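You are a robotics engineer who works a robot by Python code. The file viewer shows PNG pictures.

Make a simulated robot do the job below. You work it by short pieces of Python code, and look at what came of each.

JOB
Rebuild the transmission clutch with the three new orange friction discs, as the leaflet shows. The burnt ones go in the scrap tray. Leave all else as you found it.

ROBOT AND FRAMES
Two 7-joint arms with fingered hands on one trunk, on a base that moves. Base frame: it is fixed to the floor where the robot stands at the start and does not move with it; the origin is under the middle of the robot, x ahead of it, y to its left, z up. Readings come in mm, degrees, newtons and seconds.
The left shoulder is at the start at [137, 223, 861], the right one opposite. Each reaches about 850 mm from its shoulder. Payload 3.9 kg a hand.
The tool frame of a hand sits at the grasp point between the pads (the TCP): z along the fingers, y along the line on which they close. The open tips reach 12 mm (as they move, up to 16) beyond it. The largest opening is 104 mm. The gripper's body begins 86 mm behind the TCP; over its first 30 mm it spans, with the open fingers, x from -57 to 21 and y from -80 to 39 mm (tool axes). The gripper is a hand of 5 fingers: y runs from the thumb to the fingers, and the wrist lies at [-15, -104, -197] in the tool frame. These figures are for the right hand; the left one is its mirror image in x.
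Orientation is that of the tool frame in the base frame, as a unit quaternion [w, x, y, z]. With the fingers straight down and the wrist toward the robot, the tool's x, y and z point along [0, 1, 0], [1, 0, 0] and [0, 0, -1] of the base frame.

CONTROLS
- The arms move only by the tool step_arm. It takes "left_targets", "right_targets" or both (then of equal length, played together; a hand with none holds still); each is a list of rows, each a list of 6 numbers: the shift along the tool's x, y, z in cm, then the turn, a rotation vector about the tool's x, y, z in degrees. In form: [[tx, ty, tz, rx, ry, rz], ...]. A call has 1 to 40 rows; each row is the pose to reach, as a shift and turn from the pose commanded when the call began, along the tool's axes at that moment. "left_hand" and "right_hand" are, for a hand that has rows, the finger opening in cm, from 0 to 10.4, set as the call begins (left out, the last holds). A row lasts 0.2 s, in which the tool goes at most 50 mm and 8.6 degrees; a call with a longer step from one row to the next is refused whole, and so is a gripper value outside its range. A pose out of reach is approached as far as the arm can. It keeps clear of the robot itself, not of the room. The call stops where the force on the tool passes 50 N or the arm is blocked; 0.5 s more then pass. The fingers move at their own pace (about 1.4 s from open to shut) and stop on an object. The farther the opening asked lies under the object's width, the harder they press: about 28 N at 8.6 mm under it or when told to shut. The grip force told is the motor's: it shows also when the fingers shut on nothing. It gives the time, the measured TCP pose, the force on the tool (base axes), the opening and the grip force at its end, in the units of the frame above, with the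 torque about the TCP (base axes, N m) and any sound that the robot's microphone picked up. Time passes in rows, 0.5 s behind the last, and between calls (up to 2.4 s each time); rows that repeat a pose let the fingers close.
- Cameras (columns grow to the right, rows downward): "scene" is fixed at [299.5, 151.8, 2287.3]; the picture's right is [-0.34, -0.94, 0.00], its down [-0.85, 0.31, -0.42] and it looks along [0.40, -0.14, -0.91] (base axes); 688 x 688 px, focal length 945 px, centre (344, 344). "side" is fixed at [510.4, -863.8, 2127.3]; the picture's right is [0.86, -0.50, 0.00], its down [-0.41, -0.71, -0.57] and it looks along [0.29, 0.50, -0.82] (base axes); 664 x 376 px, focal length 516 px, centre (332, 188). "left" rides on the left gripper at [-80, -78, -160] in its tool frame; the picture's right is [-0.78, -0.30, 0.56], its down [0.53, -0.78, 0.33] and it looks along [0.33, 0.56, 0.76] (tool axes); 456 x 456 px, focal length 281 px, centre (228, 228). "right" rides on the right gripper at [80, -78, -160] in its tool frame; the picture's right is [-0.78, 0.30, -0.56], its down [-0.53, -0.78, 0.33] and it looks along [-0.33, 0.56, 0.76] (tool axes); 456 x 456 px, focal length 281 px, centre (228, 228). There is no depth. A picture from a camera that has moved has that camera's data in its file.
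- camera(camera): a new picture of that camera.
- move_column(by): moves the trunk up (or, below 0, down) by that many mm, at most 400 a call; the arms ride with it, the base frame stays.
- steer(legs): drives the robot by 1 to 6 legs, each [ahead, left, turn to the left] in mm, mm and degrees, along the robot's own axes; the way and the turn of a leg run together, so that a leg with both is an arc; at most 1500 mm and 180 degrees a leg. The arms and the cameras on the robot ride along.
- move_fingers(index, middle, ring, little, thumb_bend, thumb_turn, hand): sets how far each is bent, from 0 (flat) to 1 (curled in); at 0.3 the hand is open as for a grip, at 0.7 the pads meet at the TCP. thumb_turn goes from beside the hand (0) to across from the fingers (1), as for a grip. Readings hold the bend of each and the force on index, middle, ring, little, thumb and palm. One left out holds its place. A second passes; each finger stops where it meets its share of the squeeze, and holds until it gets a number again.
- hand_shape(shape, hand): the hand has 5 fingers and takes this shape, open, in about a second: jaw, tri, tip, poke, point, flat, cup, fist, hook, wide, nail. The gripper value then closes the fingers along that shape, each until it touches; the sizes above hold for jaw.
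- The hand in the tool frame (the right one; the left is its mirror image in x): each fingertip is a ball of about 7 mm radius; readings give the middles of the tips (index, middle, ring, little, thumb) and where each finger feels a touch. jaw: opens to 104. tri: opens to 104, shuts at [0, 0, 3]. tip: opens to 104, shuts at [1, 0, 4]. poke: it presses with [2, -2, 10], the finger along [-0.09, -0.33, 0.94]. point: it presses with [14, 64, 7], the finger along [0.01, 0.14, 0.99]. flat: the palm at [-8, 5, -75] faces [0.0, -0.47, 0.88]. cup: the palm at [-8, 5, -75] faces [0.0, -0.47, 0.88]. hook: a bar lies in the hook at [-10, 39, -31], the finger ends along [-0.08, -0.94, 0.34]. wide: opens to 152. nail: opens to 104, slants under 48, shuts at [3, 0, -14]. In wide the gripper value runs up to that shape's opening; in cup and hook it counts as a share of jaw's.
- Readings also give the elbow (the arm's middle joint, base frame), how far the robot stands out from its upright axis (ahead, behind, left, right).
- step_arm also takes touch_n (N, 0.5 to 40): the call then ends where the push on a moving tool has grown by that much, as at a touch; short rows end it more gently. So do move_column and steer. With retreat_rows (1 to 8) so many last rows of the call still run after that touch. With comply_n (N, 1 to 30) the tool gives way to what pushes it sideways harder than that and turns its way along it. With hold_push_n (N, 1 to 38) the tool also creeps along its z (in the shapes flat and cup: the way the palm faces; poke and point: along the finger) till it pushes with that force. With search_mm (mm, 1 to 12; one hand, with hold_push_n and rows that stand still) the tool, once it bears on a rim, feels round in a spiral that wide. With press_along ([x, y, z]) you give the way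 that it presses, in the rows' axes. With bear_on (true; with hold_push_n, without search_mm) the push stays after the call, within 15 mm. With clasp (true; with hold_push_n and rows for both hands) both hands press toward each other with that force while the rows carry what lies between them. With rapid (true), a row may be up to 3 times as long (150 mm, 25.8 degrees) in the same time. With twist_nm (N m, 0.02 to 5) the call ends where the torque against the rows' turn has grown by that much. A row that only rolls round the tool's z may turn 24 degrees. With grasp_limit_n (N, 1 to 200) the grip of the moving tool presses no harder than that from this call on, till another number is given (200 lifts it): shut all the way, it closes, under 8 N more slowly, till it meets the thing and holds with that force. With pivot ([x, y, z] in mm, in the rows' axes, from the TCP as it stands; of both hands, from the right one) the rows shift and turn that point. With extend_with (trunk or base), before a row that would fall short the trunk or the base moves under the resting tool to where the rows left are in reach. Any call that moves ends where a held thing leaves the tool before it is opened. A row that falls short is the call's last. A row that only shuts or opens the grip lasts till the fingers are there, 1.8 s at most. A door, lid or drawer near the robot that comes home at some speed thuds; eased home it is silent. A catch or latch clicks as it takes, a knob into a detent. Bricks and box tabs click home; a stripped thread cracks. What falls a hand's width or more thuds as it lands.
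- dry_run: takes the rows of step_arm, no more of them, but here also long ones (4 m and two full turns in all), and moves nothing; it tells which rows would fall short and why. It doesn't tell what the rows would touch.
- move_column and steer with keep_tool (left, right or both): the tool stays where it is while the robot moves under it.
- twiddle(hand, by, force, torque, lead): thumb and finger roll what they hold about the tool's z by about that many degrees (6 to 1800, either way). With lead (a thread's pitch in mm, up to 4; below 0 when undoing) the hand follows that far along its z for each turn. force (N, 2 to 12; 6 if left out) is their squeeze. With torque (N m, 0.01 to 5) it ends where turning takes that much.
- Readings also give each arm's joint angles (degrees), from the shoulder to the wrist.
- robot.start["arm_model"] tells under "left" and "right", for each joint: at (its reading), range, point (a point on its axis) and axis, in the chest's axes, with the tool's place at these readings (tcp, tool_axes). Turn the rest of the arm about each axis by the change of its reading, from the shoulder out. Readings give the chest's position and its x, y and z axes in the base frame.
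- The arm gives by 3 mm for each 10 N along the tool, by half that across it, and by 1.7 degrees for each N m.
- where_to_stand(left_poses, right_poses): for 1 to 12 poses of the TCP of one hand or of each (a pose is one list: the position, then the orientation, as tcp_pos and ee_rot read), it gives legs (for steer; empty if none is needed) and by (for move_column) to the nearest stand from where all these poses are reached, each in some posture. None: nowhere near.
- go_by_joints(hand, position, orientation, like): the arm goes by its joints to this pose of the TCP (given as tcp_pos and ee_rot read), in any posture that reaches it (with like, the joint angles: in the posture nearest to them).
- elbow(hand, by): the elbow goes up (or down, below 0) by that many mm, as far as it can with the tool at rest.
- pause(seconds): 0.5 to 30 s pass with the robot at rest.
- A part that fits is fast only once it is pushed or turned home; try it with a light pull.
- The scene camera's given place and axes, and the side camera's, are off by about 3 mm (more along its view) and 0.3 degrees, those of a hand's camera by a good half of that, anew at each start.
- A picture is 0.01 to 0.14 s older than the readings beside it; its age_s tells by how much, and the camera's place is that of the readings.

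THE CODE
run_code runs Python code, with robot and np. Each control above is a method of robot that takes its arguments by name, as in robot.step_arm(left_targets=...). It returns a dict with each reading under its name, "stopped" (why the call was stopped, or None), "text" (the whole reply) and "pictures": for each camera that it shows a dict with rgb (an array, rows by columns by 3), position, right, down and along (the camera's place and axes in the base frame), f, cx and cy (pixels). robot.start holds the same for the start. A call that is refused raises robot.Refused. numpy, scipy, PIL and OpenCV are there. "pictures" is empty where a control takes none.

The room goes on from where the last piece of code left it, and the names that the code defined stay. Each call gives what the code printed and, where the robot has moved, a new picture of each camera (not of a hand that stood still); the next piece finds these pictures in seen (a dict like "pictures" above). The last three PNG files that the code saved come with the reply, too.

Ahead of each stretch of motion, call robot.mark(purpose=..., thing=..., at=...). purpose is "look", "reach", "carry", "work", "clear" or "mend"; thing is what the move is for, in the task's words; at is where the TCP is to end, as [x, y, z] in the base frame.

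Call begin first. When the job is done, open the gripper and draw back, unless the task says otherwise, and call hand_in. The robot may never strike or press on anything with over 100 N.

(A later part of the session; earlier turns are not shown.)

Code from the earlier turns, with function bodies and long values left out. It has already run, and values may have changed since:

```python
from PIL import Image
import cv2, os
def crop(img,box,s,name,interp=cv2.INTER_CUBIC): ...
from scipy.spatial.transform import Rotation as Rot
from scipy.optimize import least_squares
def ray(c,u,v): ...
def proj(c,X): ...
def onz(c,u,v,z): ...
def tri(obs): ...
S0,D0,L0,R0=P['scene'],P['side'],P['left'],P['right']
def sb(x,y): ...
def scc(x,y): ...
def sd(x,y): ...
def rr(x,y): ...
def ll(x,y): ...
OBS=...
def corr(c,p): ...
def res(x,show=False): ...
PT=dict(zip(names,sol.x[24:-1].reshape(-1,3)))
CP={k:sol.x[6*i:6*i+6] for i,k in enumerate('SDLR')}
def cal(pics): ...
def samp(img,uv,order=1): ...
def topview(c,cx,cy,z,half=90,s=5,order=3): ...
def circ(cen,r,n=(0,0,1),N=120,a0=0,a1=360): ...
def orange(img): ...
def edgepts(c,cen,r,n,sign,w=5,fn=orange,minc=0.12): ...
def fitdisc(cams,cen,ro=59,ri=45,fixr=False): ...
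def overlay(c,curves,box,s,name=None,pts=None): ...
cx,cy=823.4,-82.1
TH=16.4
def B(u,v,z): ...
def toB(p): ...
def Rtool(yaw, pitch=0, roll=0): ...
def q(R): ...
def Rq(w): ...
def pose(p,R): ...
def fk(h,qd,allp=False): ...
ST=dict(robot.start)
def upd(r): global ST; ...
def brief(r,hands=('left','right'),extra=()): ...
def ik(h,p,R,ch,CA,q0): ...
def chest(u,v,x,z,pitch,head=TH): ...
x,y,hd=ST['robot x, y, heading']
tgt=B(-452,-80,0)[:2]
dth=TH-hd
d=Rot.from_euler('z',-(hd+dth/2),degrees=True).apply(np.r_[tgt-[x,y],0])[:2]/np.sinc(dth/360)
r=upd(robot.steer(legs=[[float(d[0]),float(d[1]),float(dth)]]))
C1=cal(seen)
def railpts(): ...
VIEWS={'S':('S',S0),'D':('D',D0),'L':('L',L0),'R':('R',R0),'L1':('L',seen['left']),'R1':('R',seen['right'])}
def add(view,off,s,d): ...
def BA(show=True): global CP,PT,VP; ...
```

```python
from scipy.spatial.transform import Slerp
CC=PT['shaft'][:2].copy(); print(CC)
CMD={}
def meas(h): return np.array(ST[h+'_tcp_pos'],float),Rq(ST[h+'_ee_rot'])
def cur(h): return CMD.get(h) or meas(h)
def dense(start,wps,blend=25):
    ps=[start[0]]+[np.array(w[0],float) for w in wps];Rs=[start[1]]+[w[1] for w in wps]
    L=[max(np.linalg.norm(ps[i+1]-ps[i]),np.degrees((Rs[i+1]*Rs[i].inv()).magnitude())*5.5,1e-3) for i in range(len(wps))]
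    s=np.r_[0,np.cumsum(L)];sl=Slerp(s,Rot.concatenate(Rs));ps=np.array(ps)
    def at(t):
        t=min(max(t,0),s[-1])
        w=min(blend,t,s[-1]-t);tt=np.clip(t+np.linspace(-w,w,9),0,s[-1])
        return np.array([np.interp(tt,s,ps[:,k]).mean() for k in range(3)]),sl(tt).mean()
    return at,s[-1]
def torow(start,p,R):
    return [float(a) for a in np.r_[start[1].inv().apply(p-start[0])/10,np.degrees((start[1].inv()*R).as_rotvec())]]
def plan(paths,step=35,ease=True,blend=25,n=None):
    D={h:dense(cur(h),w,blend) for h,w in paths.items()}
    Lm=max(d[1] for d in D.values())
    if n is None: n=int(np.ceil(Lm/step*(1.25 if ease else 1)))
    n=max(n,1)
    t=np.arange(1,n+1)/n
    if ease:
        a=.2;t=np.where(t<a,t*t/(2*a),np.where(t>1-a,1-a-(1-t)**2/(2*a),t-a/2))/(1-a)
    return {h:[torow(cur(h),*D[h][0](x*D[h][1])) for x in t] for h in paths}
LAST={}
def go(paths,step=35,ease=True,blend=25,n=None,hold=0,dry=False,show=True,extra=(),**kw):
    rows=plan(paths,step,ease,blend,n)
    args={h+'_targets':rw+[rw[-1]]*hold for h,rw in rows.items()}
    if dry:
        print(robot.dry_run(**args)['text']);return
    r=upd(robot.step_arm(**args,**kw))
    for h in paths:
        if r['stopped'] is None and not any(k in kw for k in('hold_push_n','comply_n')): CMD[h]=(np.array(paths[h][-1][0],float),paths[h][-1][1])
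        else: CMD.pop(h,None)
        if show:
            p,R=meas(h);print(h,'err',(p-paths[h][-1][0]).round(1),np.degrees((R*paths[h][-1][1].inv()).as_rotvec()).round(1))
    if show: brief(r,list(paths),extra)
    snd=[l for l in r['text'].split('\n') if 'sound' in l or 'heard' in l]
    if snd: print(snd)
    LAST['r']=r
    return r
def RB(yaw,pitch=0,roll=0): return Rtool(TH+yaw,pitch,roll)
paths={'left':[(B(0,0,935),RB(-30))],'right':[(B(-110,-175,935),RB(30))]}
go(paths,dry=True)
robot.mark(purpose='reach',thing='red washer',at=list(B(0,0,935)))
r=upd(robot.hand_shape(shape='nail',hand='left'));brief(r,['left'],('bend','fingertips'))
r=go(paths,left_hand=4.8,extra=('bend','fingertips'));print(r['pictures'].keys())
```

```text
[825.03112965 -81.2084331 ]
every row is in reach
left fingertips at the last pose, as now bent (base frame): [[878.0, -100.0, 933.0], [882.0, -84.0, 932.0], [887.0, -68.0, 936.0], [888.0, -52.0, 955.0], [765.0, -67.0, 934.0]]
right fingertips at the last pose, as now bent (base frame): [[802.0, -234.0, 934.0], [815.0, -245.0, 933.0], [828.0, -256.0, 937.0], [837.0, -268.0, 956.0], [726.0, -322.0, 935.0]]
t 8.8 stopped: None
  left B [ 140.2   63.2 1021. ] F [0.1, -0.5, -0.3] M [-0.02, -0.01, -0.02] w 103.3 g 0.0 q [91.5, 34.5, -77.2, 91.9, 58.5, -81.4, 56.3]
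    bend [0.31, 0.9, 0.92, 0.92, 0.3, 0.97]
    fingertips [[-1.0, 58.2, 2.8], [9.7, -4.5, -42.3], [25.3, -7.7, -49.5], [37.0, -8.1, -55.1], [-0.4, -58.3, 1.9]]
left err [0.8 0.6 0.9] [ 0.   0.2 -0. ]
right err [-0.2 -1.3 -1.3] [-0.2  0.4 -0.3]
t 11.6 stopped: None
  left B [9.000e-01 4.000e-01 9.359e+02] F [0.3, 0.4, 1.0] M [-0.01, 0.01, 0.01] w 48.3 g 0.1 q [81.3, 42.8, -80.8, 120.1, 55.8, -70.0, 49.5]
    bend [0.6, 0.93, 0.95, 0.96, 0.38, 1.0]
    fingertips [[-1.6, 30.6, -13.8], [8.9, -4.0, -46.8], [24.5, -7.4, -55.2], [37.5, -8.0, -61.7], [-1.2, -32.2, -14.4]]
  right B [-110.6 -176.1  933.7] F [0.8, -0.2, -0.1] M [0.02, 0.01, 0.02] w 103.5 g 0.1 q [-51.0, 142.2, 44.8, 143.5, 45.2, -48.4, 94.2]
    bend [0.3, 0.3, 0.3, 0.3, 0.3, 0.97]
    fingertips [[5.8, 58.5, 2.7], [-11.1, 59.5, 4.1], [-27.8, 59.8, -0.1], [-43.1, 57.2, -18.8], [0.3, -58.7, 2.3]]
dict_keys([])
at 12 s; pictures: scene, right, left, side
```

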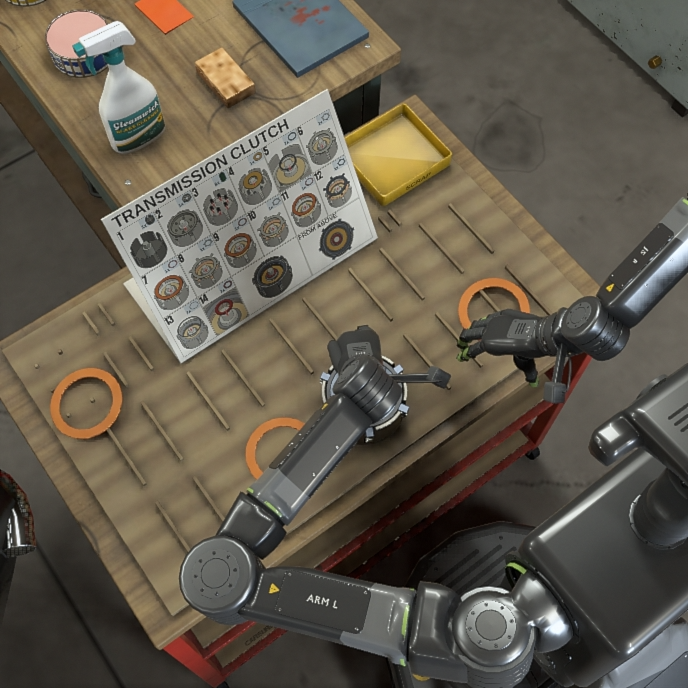

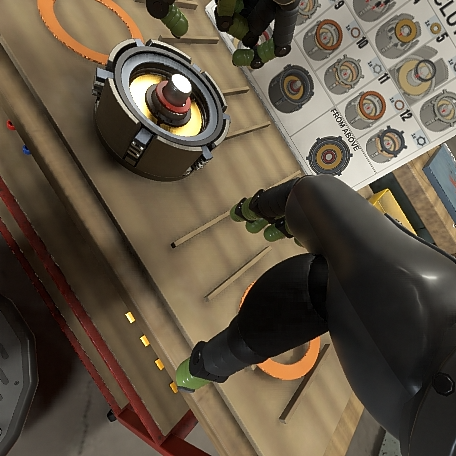

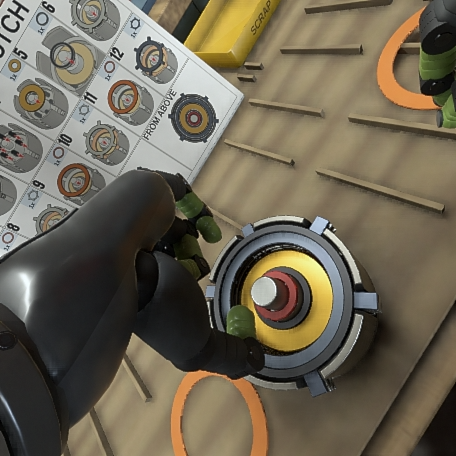

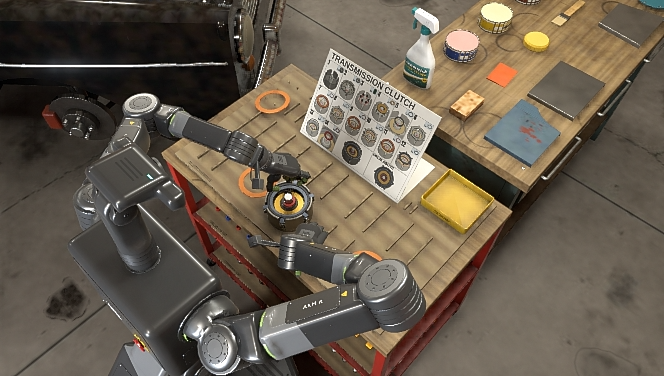

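```python
C2=cal(seen)
def tips(h): 
    p,R=meas(h);return p+R.apply(np.array(ST[h+'_fingertips']))
def ball(c,p,r=7):
    n=p-c['position'];n/=np.linalg.norm(n);e=np.cross(n,[0,0,1.]);e/=np.linalg.norm(e);f=np.cross(n,e)
    a=np.linspace(0,2*np.pi,36,endpoint=False);return p+r*(np.cos(a)[:,None]*e+np.sin(a)[:,None]*f)
cx,cy=CC
def drum(dz=0): return [circ((cx,cy,879+dz),69),circ((cx,cy,876.5+dz),56),circ((cx,cy,874+dz),45),circ((cx,cy,878+dz),20),circ((cx,cy,859+dz),42),circ((cx,cy,896.4+dz),12)]
t=tips('left')
overlay(C2['L'],drum()+[ball(C2['L'],t[0]),ball(C2['L'],t[4])],(160,170,400,410),6,'a.png')
overlay(C2['R'],drum()+[ball(C2['R'],t[0]),ball(C2['R'],t[4])],(85,0,305,190),7,'b.png');
```

```text
at 12 s; pictures: a.png, b.png
```

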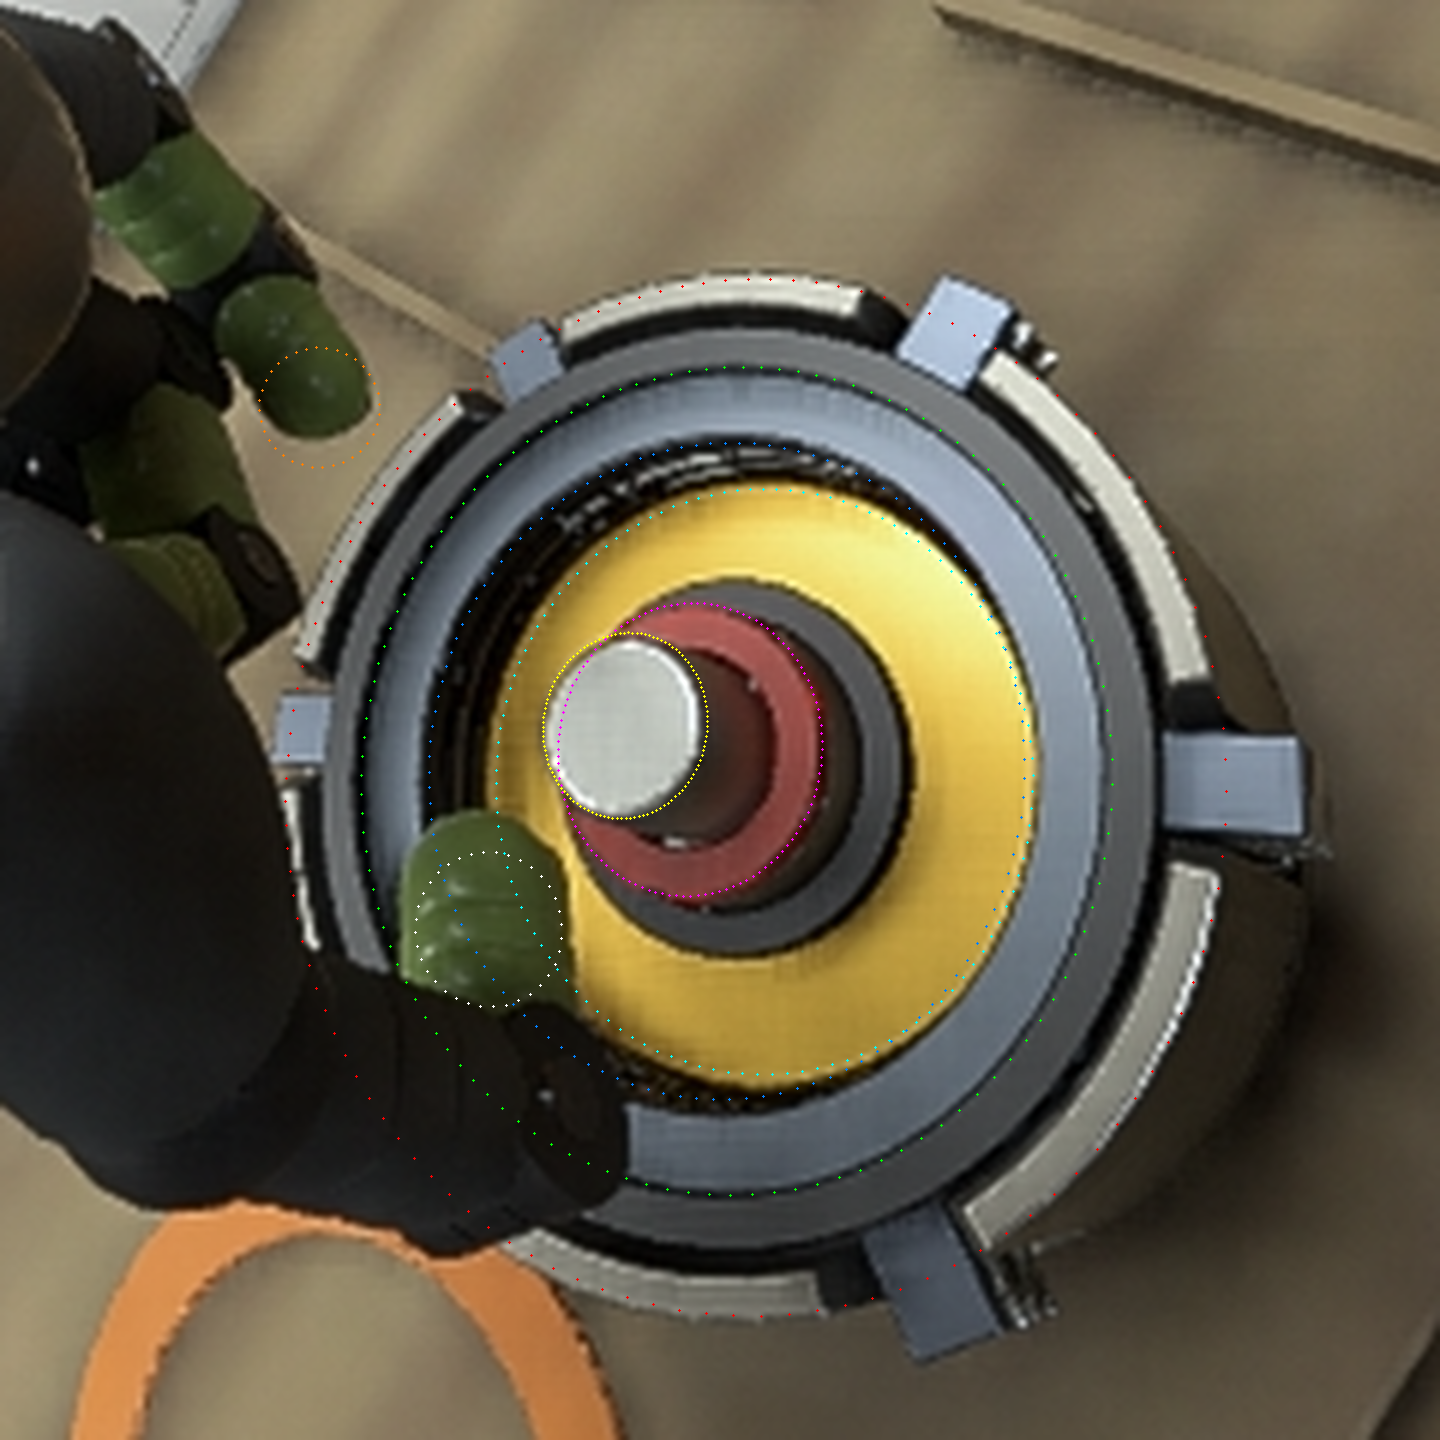

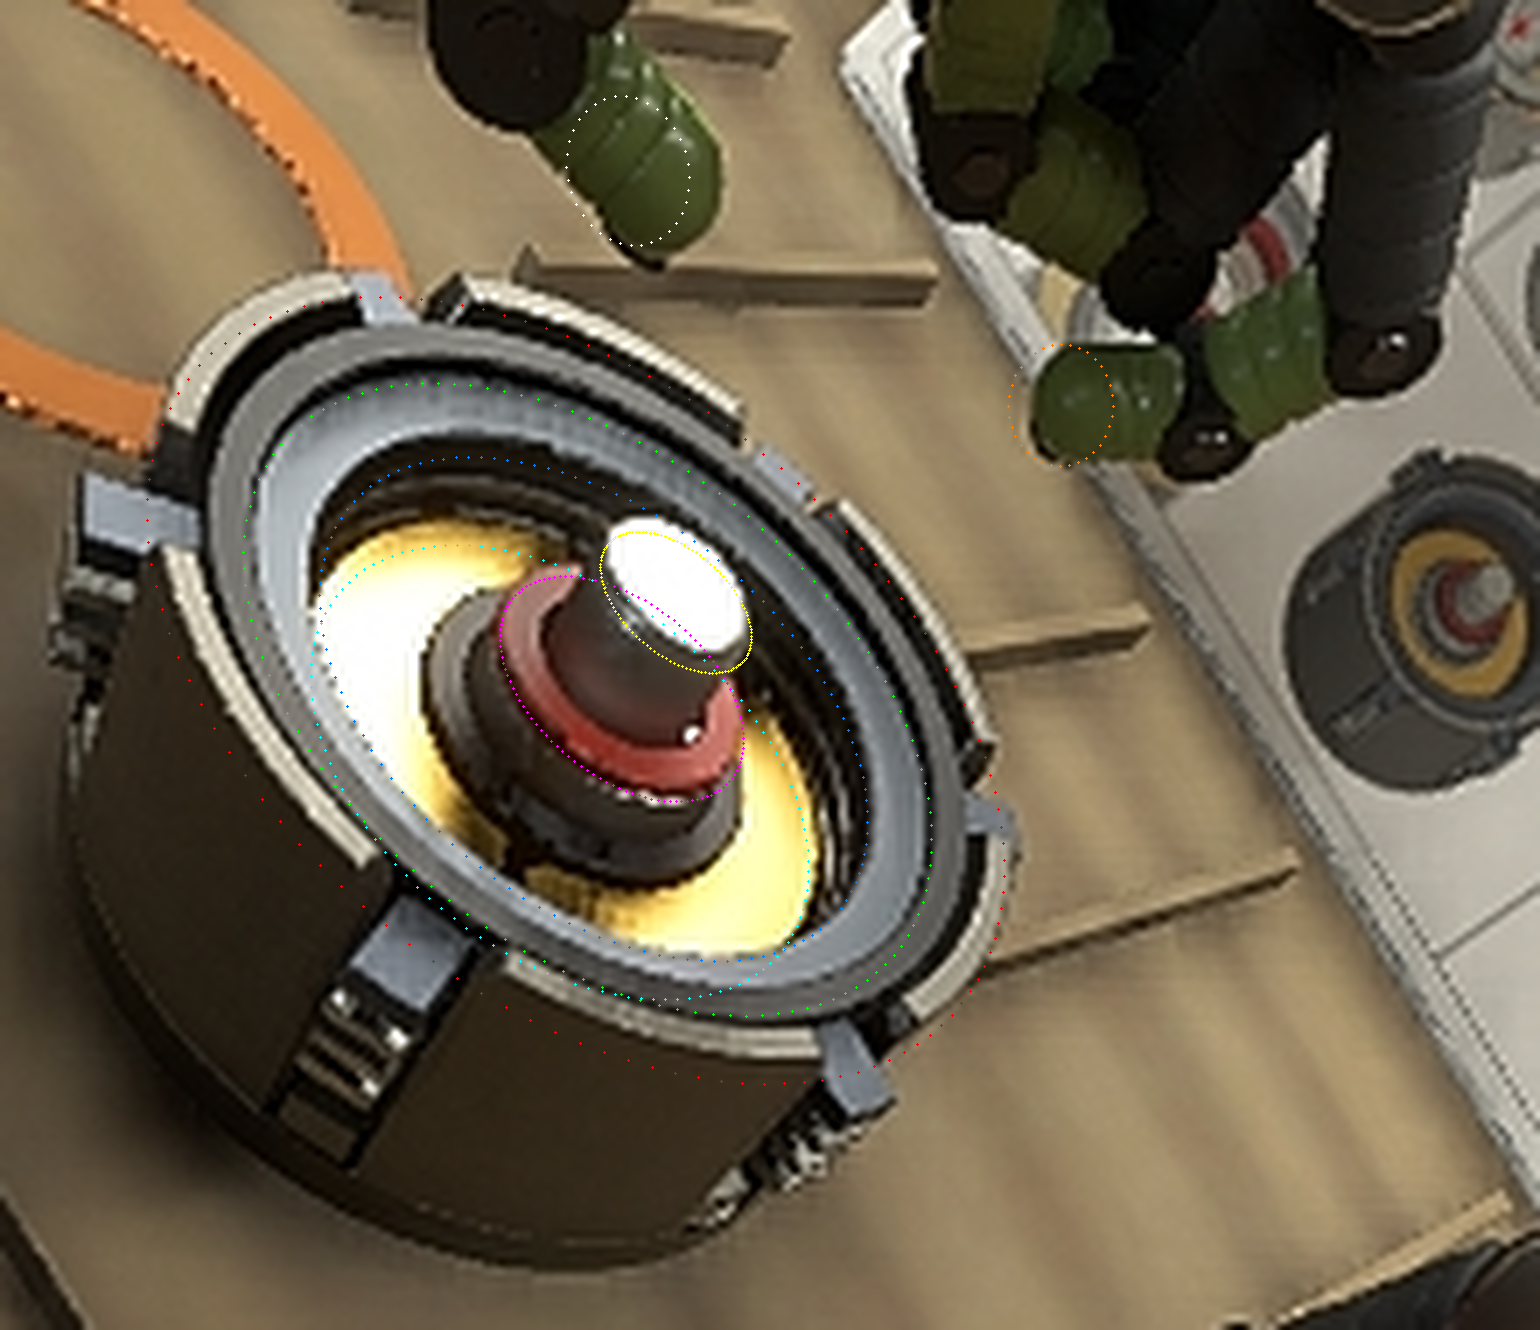

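```python
VIEWS['L2']=('L',seen['left']);VIEWS['R2']=('R',seen['right'])
add('L2',(160,170),6,{'shaft':(623,725),'t-150':(1301,785.5),'t-90':(982,295),'t-30':(513,339),'t30':(278,728),'t150':(961,1346)})
add('R2',(85,0),7,{'shaft':(678,590),'t-150':(385,985),'t150':(82,507),'t-90':(868,1109),'t90':(365,276),'M4n':(527,255),'M4f':(935,267),'M5f':(1143,610),'M6f':(1293,857),'M7f':(1505,1199),'lfBL':(840,68)})
add('S',(300,330),8,{'t-30':(470,158),'t-90':(811,300),'t-150':(862,646),'t150':(560,850),'t90':(212,710),'t30':(174,357)})
add('L',(305,0),9,{'t150':(820,869),'t-150':(1277,369),'t90':(231,946),'t30':(99,619),'t-30':(445,228),'t-90':(1012,54)})
add('L1',(230,200),5,{'t30':(701,859)})
RP=np.array([PT[n] for n in PT if n[0] in 'FM'])
overlay(C2['L'],[RP],(200,0,456,230),6,'a.png')
overlay(C2['R'],[RP],(150,200,350,440),6,'b.png');
for k in 'LR': print(k,{n:((proj(C2[k],PT[n])[0]-([200,0] if k=='L' else [150,200]))*6).round() .tolist() for n in PT if n[0] in 'FM' and np.all((proj(C2[k],PT[n])>0)&(proj(C2[k],PT[n])<456))})
```

```text
L {'F3n': [1442.0, 1249.0], 'F3f': [703.0, 1019.0], 'F4f': [898.0, 697.0], 'M2f': [-723.0, 2316.0], 'M3n': [-321.0, 2397.0], 'M3f': [-540.0, 2008.0], 'M4n': [-143.0, 2103.0], 'M4f': [-400.0, 1770.0], 'M5n': [111.0, 1686.0], 'M5f': [-196.0, 1432.0], 'M6n': [289.0, 1392.0], 'M6f': [-51.0, 1191.0], 'M7n': [548.0, 967.0], 'M7f': [155.0, 847.0], 'M8n': [728.0, 671.0], 'M8f': [302.0, 605.0], 'M9n': [959.0, 288.0], 'M9f': [493.0, 295.0], 'M10f': [636.0, 52.0]}
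R {'F3n': [152.0, 275.0], 'F3f': [561.0, 37.0], 'F4n': [355.0, 603.0], 'F4f': [722.0, 297.0], 'F5n': [616.0, 1019.0], 'F6n': [812.0, 1341.0], 'F6f': [1084.0, 885.0], 'M3f': [279.0, -1160.0], 'M4n': [71.0, -966.0], 'M4f': [408.0, -954.0], 'M5n': [287.0, -614.0], 'M5f': [589.0, -660.0], 'M6n': [438.0, -368.0], 'M6f': [716.0, -453.0], 'M7n': [655.0, -15.0], 'M7f': [898.0, -159.0], 'M8n': [805.0, 228.0], 'M8f': [1024.0, 47.0], 'M9n': [997.0, 539.0], 'M9f': [1183.0, 311.0], 'M10n': [1145.0, 781.0], 'M10f': [1309.0, 513.0]}
at 12 s; pictures: a.png, b.png
```

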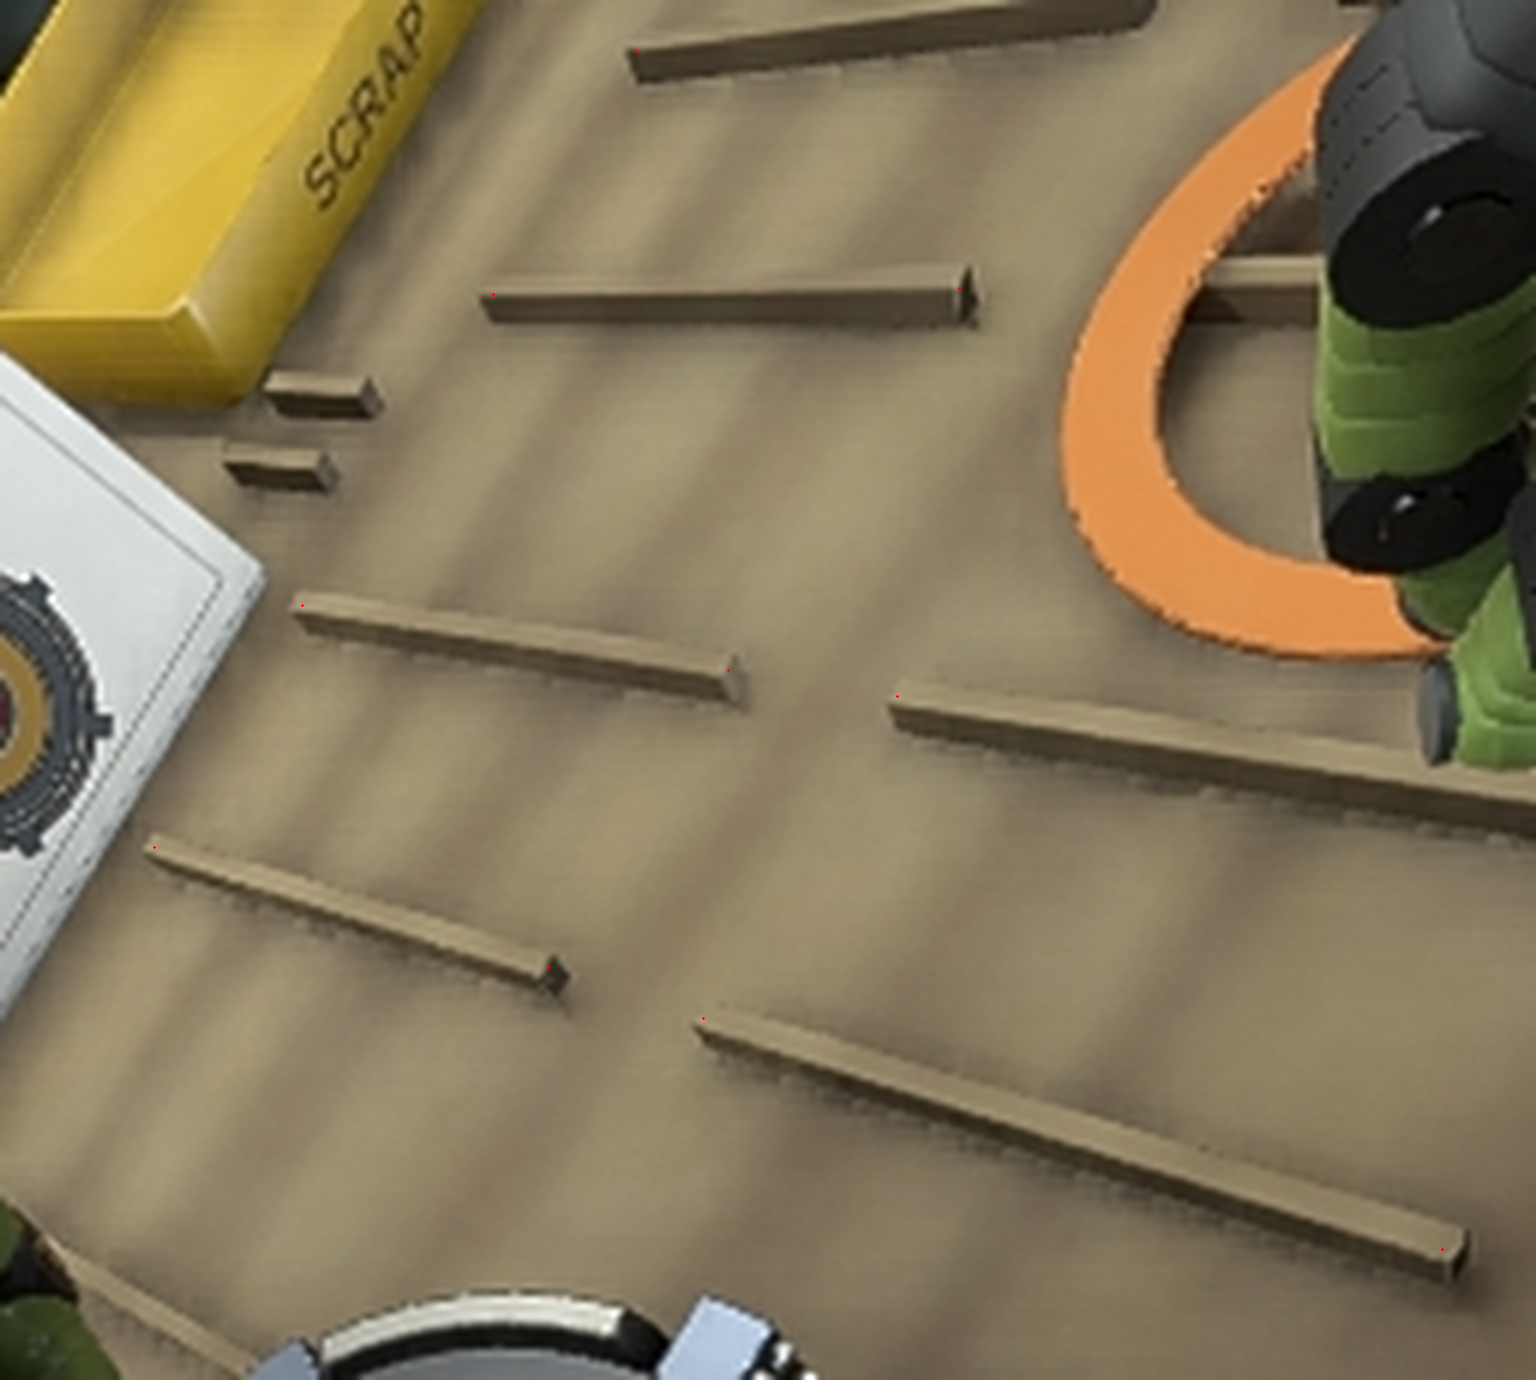

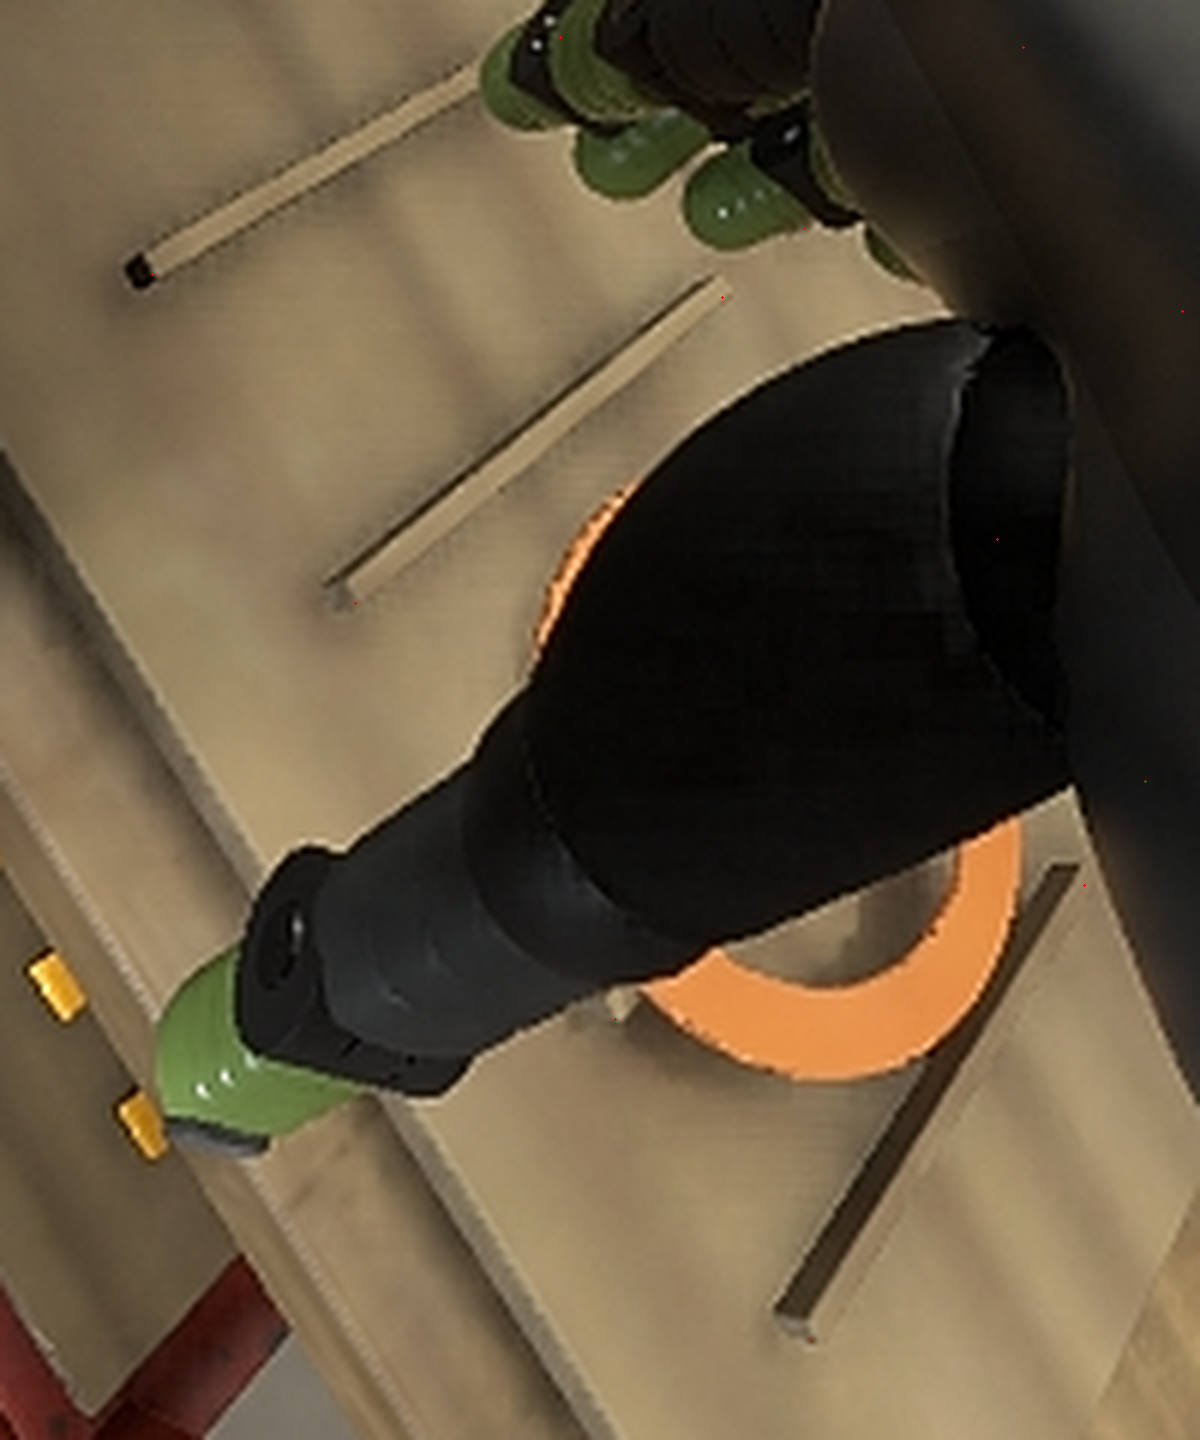

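```python
add('L2',(200,0),6,dict(F3n=(1459,1242),F3f=(701,1013),F4f=(897,690),M7n=(548,966),M7f=(149,842),M8n=(728,667),M8f=(297,600),M9n=(960,278),M9f=(485,287),M10f=(631,44),lfBR=(266,575),trayNL=(183,310)))
add('R2',(150,200),6,dict(F3n=(149,263),F4n=(347,590),F4f=(722,281),F6n=(812,1327),F6f=(1082,870)))
BA()
for n in PT: print(n,toB(PT[n]).round(1).tolist(),end='; ')
tb=np.array([PT[n] for n in PT if n[0]=='t' and n[1]!='r']);print('\n',tb.mean(0),PT['shaft'],np.linalg.norm(tb[:,:2]-tb.mean(0)[:2],axis=1),np.degrees(np.arctan2(*(tb[:,:2]-tb.mean(0)[:2]).T[::-1]))-TH)
```

```text
F4n D [-1.3  0.5]
F4f D [ 0.5 -1.3]
F6f D [ 0.1 -1.4]
M4n R2 [ 1.3 -0.1]
M8n D [-1.1  0.3]
M8f D [ 0.6 -1. ]
trayNL S [0.3 1. ]
trayNL D [ 0.1 -1.5]
trayNL L2 [-1.2  0.1]
trayFR R [-1.1 -0.1]
[[-1.74  1.06 -4.21 -0.04  0.37 -0.04]
 [-1.9  -0.46 -2.73  0.17  0.18 -0.08]
 [-0.41  1.59 -0.04 -0.07 -0.02  0.45]
 [ 0.08 -0.02  1.43  0.29  0.03 -0.06]
 [-0.26 -0.06 -0.16  0.05 -0.13 -0.02]
 [ 0.11 -0.03 -0.02  0.11  0.11  0.  ]
 [ 0.09  0.08 -0.01 -0.04  0.04 -0.  ]
 [-0.1  -0.09 -0.03  0.04 -0.06 -0.01]
 [ 0.1   0.02  0.18 -0.02  0.03  0.07]
 [-0.01  0.12  0.06 -0.14 -0.01 -0.  ]] 822.0389238148457
F1n [-62.2, 365.6, 822.0]; F1f [58.2, 364.9, 822.0]; F2n [-62.2, 294.8, 822.0]; F2f [57.7, 296.2, 822.0]; F3n [-62.7, -133.9, 822.1]; F3f [60.5, -133.5, 821.9]; F4n [-62.9, -203.6, 822.0]; F4f [60.5, -203.7, 822.0]; F5n [-61.5, -294.2, 822.0]; F6n [-62.2, -363.6, 822.1]; F6f [60.3, -362.8, 822.0]; M1n [97.6, 365.6, 822.0]; M2n [98.2, 295.9, 822.0]; M2f [217.3, 295.2, 822.0]; M3n [97.2, 206.5, 822.0]; M3f [218.3, 205.2, 822.1]; M4n [97.1, 136.1, 822.0]; M4f [219.4, 136.0, 822.2]; M5n [97.1, 36.6, 822.1]; M5f [219.6, 37.1, 822.1]; M6n [97.3, -33.2, 822.0]; M6f [219.8, -33.4, 822.0]; M7n [97.1, -134.0,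 821.9]; M7f [220.7, -133.5, 822.1]; M8n [97.1, -203.6, 822.0]; M8f [220.2, -203.7, 822.1]; M9n [97.3, -293.3, 822.1]; M9f [219.2, -293.4, 822.0]; M10n [97.2, -362.7, 822.0]; M10f [220.5, -363.3, 822.0]; shaft [-0.8, 1.1, 897.0]; lfBL [244.9, 205.5, 814.6]; lfBR [244.8, -214.3, 816.2]; lfTL [395.9, 205.8, 1079.0]; lfTR [393.3, -213.1, 1081.1]; trayNL [293.7, -264.5, 847.0]; trayNR [293.8, -423.0, 850.1]; trayFR [435.8, -424.3, 850.4]; trayFL [440.9, -263.6, 847.2]; t-150 [-66.5, -36.4, 874.7]; t-90 [-1.4, -74.1, 874.3]; t-30 [64.8, -36.3, 874.1]; t30 [64.6, 39.0, 875.3]; t150 [-66.6, 39.1, 874.0]; t90 [-0.4, 76.8, 874.0]; 
 [823.75990034 -80.1852294  874.38381672] [823.93270779 -80.42663013 897.01903417] [75.66057731 75.42115531 75.72248535 75.56878386 75.77937892 75.45125124] [-150.05571651  -90.39143274  -29.80638591   29.86014961  150.12055428
   89.58935632]
at 12 s; pictures: none, as the robot has not moved
```

```python
CC=np.array([823.8,-80.3]);cx,cy=CC
def V(n): k,c=VIEWS[n];return corr(c,CP[k])
def gray(c): return c['rgb'].astype(float).mean(-1)
def red(c): f=c['rgb'].astype(float);return f[...,0]-f[...,1]
def gold(c): f=c['rgb'].astype(float);return (f[...,0]+f[...,1])/2
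def fitc(items,r0,z0,fn=gray,sign=1,dr=3,dz=4):
    best=[]
    for r in np.arange(r0-dr,r0+dr+.01,.25):
        for z in np.arange(z0-dz,z0+dz+.01,.25):
            s=0
            for c,F,a0,a1 in items:
                a=samp(F,proj(c,circ((cx,cy,z),r-.5,N=40,a0=a0+TH,a1=a1+TH)));b=samp(F,proj(c,circ((cx,cy,z),r+.5,N=40,a0=a0+TH,a1=a1+TH)))
                s+=sign*(a-b).mean()/ (F.std())
            best.append((s,r,z))
    best.sort(reverse=True);return np.round(best[0],2)
vL,vL2,vR2,vS=V('L'),V('L2'),V('R2'),V('S')
def it(fn,*spec): return [(c,fn(c),a,b) for c,a,b in spec]
print('washer outer',fitc(it(red,(vL2,-180,-30),(vL2,150,180),(vL,-100,-50),(vL,60,100),(vR2,90,140),(vR2,-90,-40)),20,879))
print('retainer outer',fitc(it(gold,(vL2,-120,20),(vL,-70,-20),(vL,30,70),(vR2,80,110),(vR2,-50,0)),42.5,860))
print('press inner',fitc(it(gray,(vL2,-180,40),(vL2,120,180),(vL,-90,90),(vR2,-50,110)),45.5,874.4,sign=-1))
print('snap inner far',fitc(it(gray,(vL2,-90,30),(vL,-80,60),(vR2,-40,110)),56,877,sign=-1,dr=2,dz=3))
print('snap outer',fitc(it(gray,(vL2,-200,40),(vL,-80,90),(vR2,-50,130)),62.5,877,sign=1,dr=2,dz=3))
print('rim outer',fitc(it(gray,(vL2,-200,-100),(vL,100,200),(vR2,160,260),(vL2,-80,-40),(vL,-80,-40)),69,881,sign=1,dr=2,dz=4))
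def drum(): return [circ((cx,cy,881),69),circ((cx,cy,877),56),circ((cx,cy,877),63),circ((cx,cy,874.4),46),circ((cx,cy,879),20),circ((cx,cy,860),43),circ((cx,cy,897),12)]
overlay(vR2,drum(),(85,30,245,190),9,'b.png');
```

```text
washer outer [  7.18  20.25 878.  ]
retainer outer [  5.54  42.5  862.25]
press inner [  2.97  46.75 875.4 ]
snap inner far [  1.43  56.   880.  ]
snap outer [  1.29  61.25 880.  ]
rim outer [  3.61  68.75 881.75]
at 12 s; pictures: b.png
```

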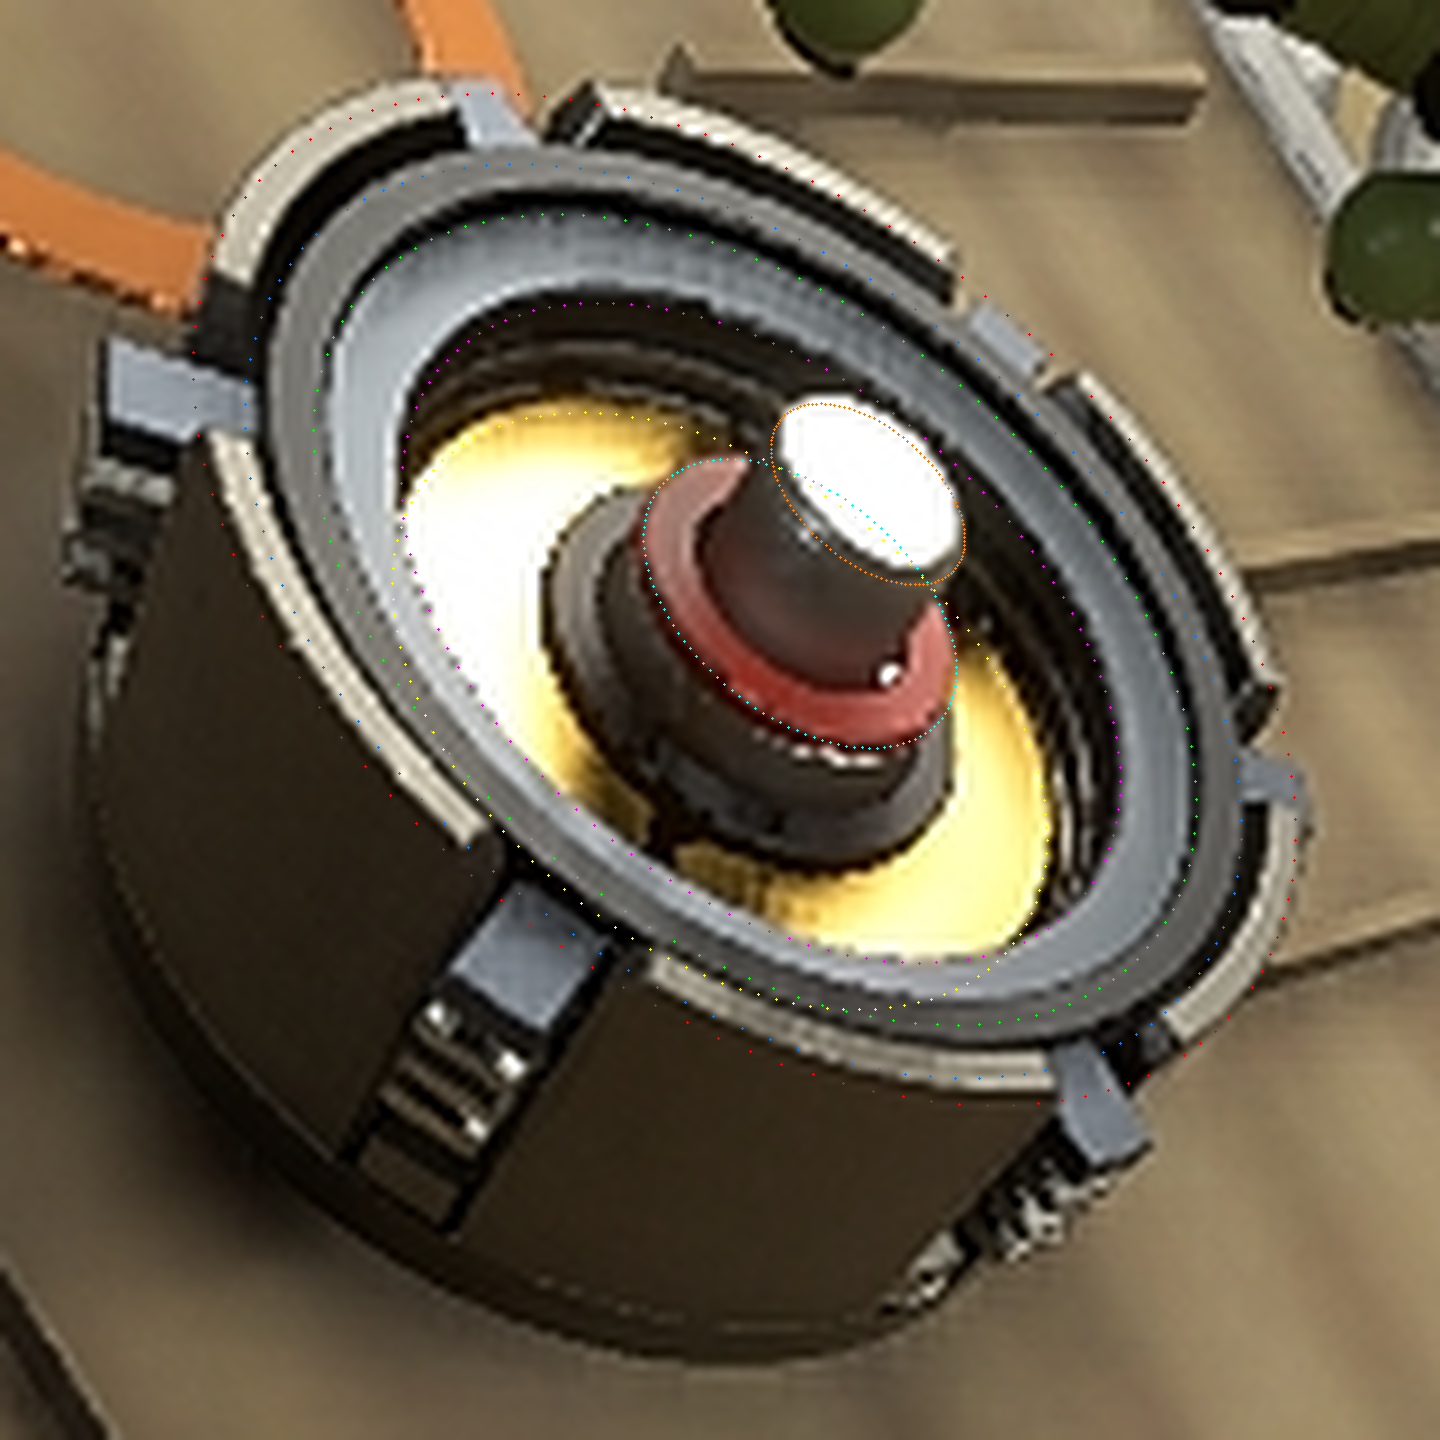

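```python
def pol(r,a,z): return B(r*np.cos(np.radians(a)),r*np.sin(np.radians(a)),z)
def planeview(c,o,ex,ey,xr,yr,s=12,grid=5,gain=1.0):
    xs=xr[0]+(np.arange(int((xr[1]-xr[0])*s))+.5)/s;ys=yr[1]-(np.arange(int((yr[1]-yr[0])*s))+.5)/s
    X=np.array(o)+xs[None,:,None]*np.array(ex)+ys[:,None,None]*np.array(ey)
    uv=proj(c,X.reshape(-1,3)).reshape(len(ys),len(xs),2)
    im=np.clip(255*(np.clip(samp(c['rgb'],uv,3),0,255)/255)**(1/gain),0,255).astype(np.uint8).copy()
    for y in np.arange(np.ceil(yr[0]/grid)*grid,yr[1],grid):
        py=int((yr[1]-y)*s);cv2.line(im,(0,py),(10,py),(255,0,0),1);cv2.putText(im,'%g'%y,(12,py+4),0,.4,(255,255,0),1)
    for x in np.arange(np.ceil(xr[0]/grid)*grid,xr[1],grid):
        px=int((x-xr[0])*s);cv2.line(im,(px,0),(px,10),(255,0,0),1);cv2.putText(im,'%g'%x,(px-8,24),0,.4,(255,255,0),1)
    return im
def slotview(c,a,r,zr=(825,890),gain=1.6,**k):
    t=np.radians(a+TH);return planeview(c,pol(r,a,0),[-np.sin(t),np.cos(t),0],[0,0,1],(-20,20),zr,gain=gain,**k)
Image.fromarray(np.hstack([slotview(vR2,-150,75.6),slotview(vR2,-150,68.5),slotview(vL,150,75.6)])).save('a.png')
Image.fromarray(np.hstack([slotview(vR2,50,46,(850,890)),slotview(vL,-40,46,(850,890)),slotview(vL2,0,46,(850,890))])).save('b.png')
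```

```text
at 12 s; pictures: a.png, b.png
```

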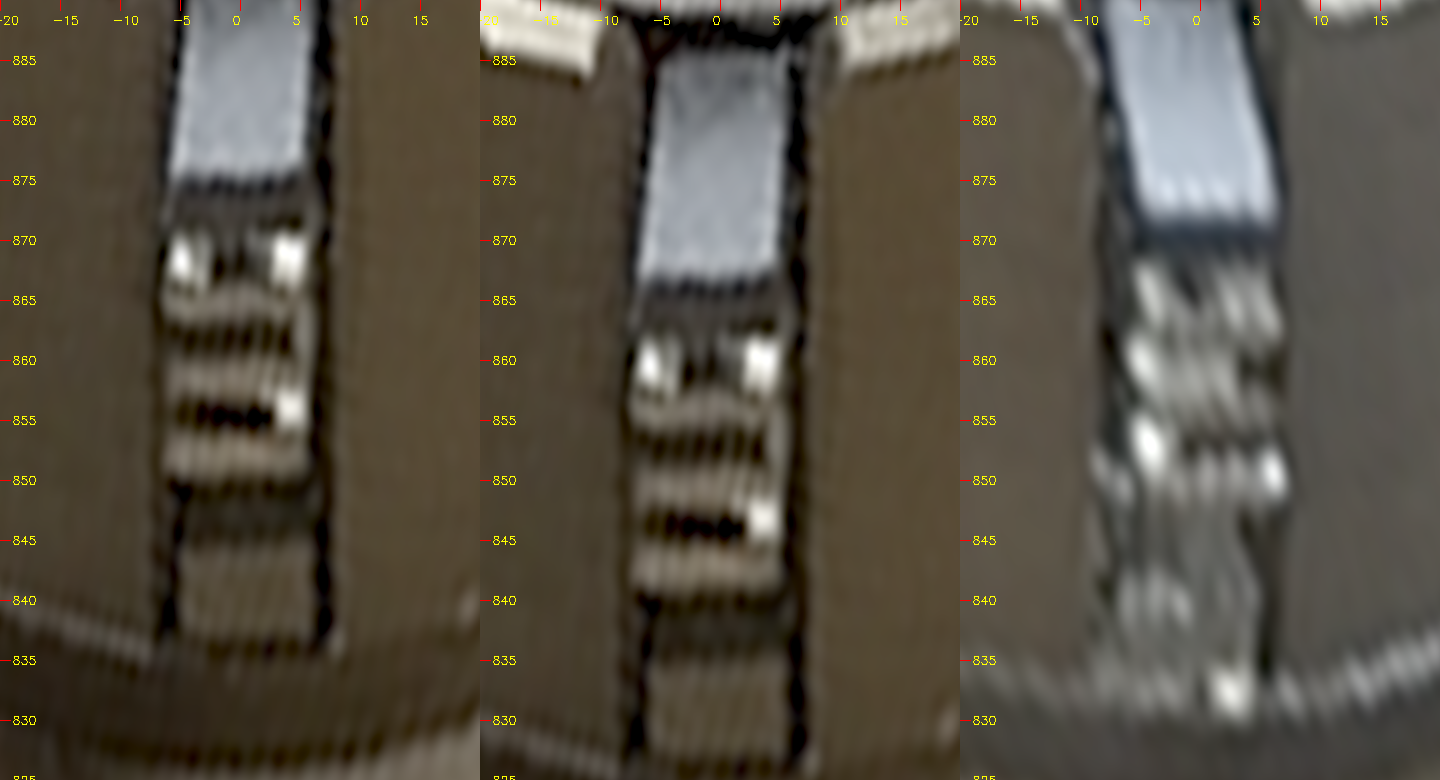

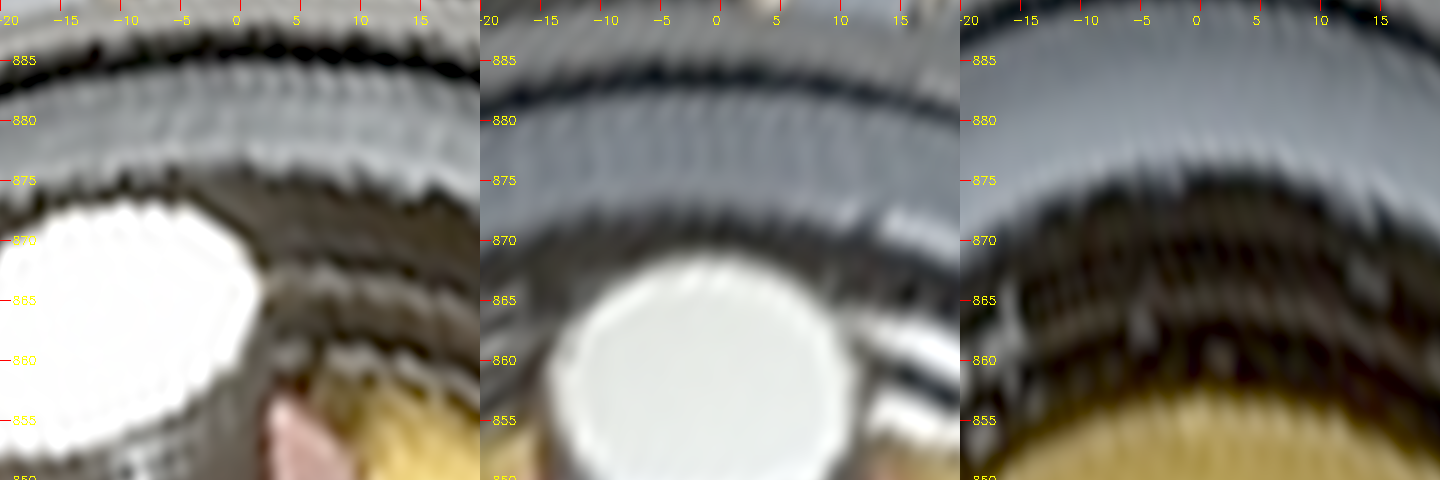

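```python
robot.mark(purpose='reach',thing='red washer',at=list(B(0,0,884)))
r=upd(robot.hand_shape(shape='tip',hand='left'));brief(r,['left'],('bend','fingertips'))
CMD.clear()
r=go({'left':[(B(0,0,905),RB(-30))]},step=8,left_hand=5.4,extra=('bend','fingertips'))
```

```text
t 12.4 stopped: None
  left B [ 2.00e+00 -7.00e-01  9.36e+02] F [0.3, 0.8, 0.7] M [0.04, -0.02, 0.03] w 97.7 g 0.1 q [81.3, 42.8, -80.8, 120.1, 55.9, -70.0, 49.5]
    bend [0.31, 0.93, 0.95, 0.96, 0.33, 0.98]
    fingertips [[0.1, 57.2, 2.9], [8.9, -4.0, -46.8], [24.5, -7.4, -55.2], [37.5, -8.0, -61.7], [-1.5, -57.9, 2.1]]
left err [ 0.   0.1 -0.2] [-0.2 -0.3 -0.2]
t 13.9 stopped: None
  left B [0.000e+00 1.000e-01 9.048e+02] F [-0.3, 0.5, 0.6] M [0.01, 0.0, -0.05] w 52.4 g 0.0 q [77.2, 43.4, -82.4, 120.3, 50.6, -67.3, 50.4]
    bend [0.49, 0.93, 0.95, 0.96, 0.5, 1.0]
    fingertips [[0.3, 34.0, 3.7], [8.9, -4.0, -46.8], [24.5, -7.4, -55.2], [35.6, -7.5, -62.1], [0.5, -34.5, 2.5]]
at 14 s; pictures: scene, left, side
```

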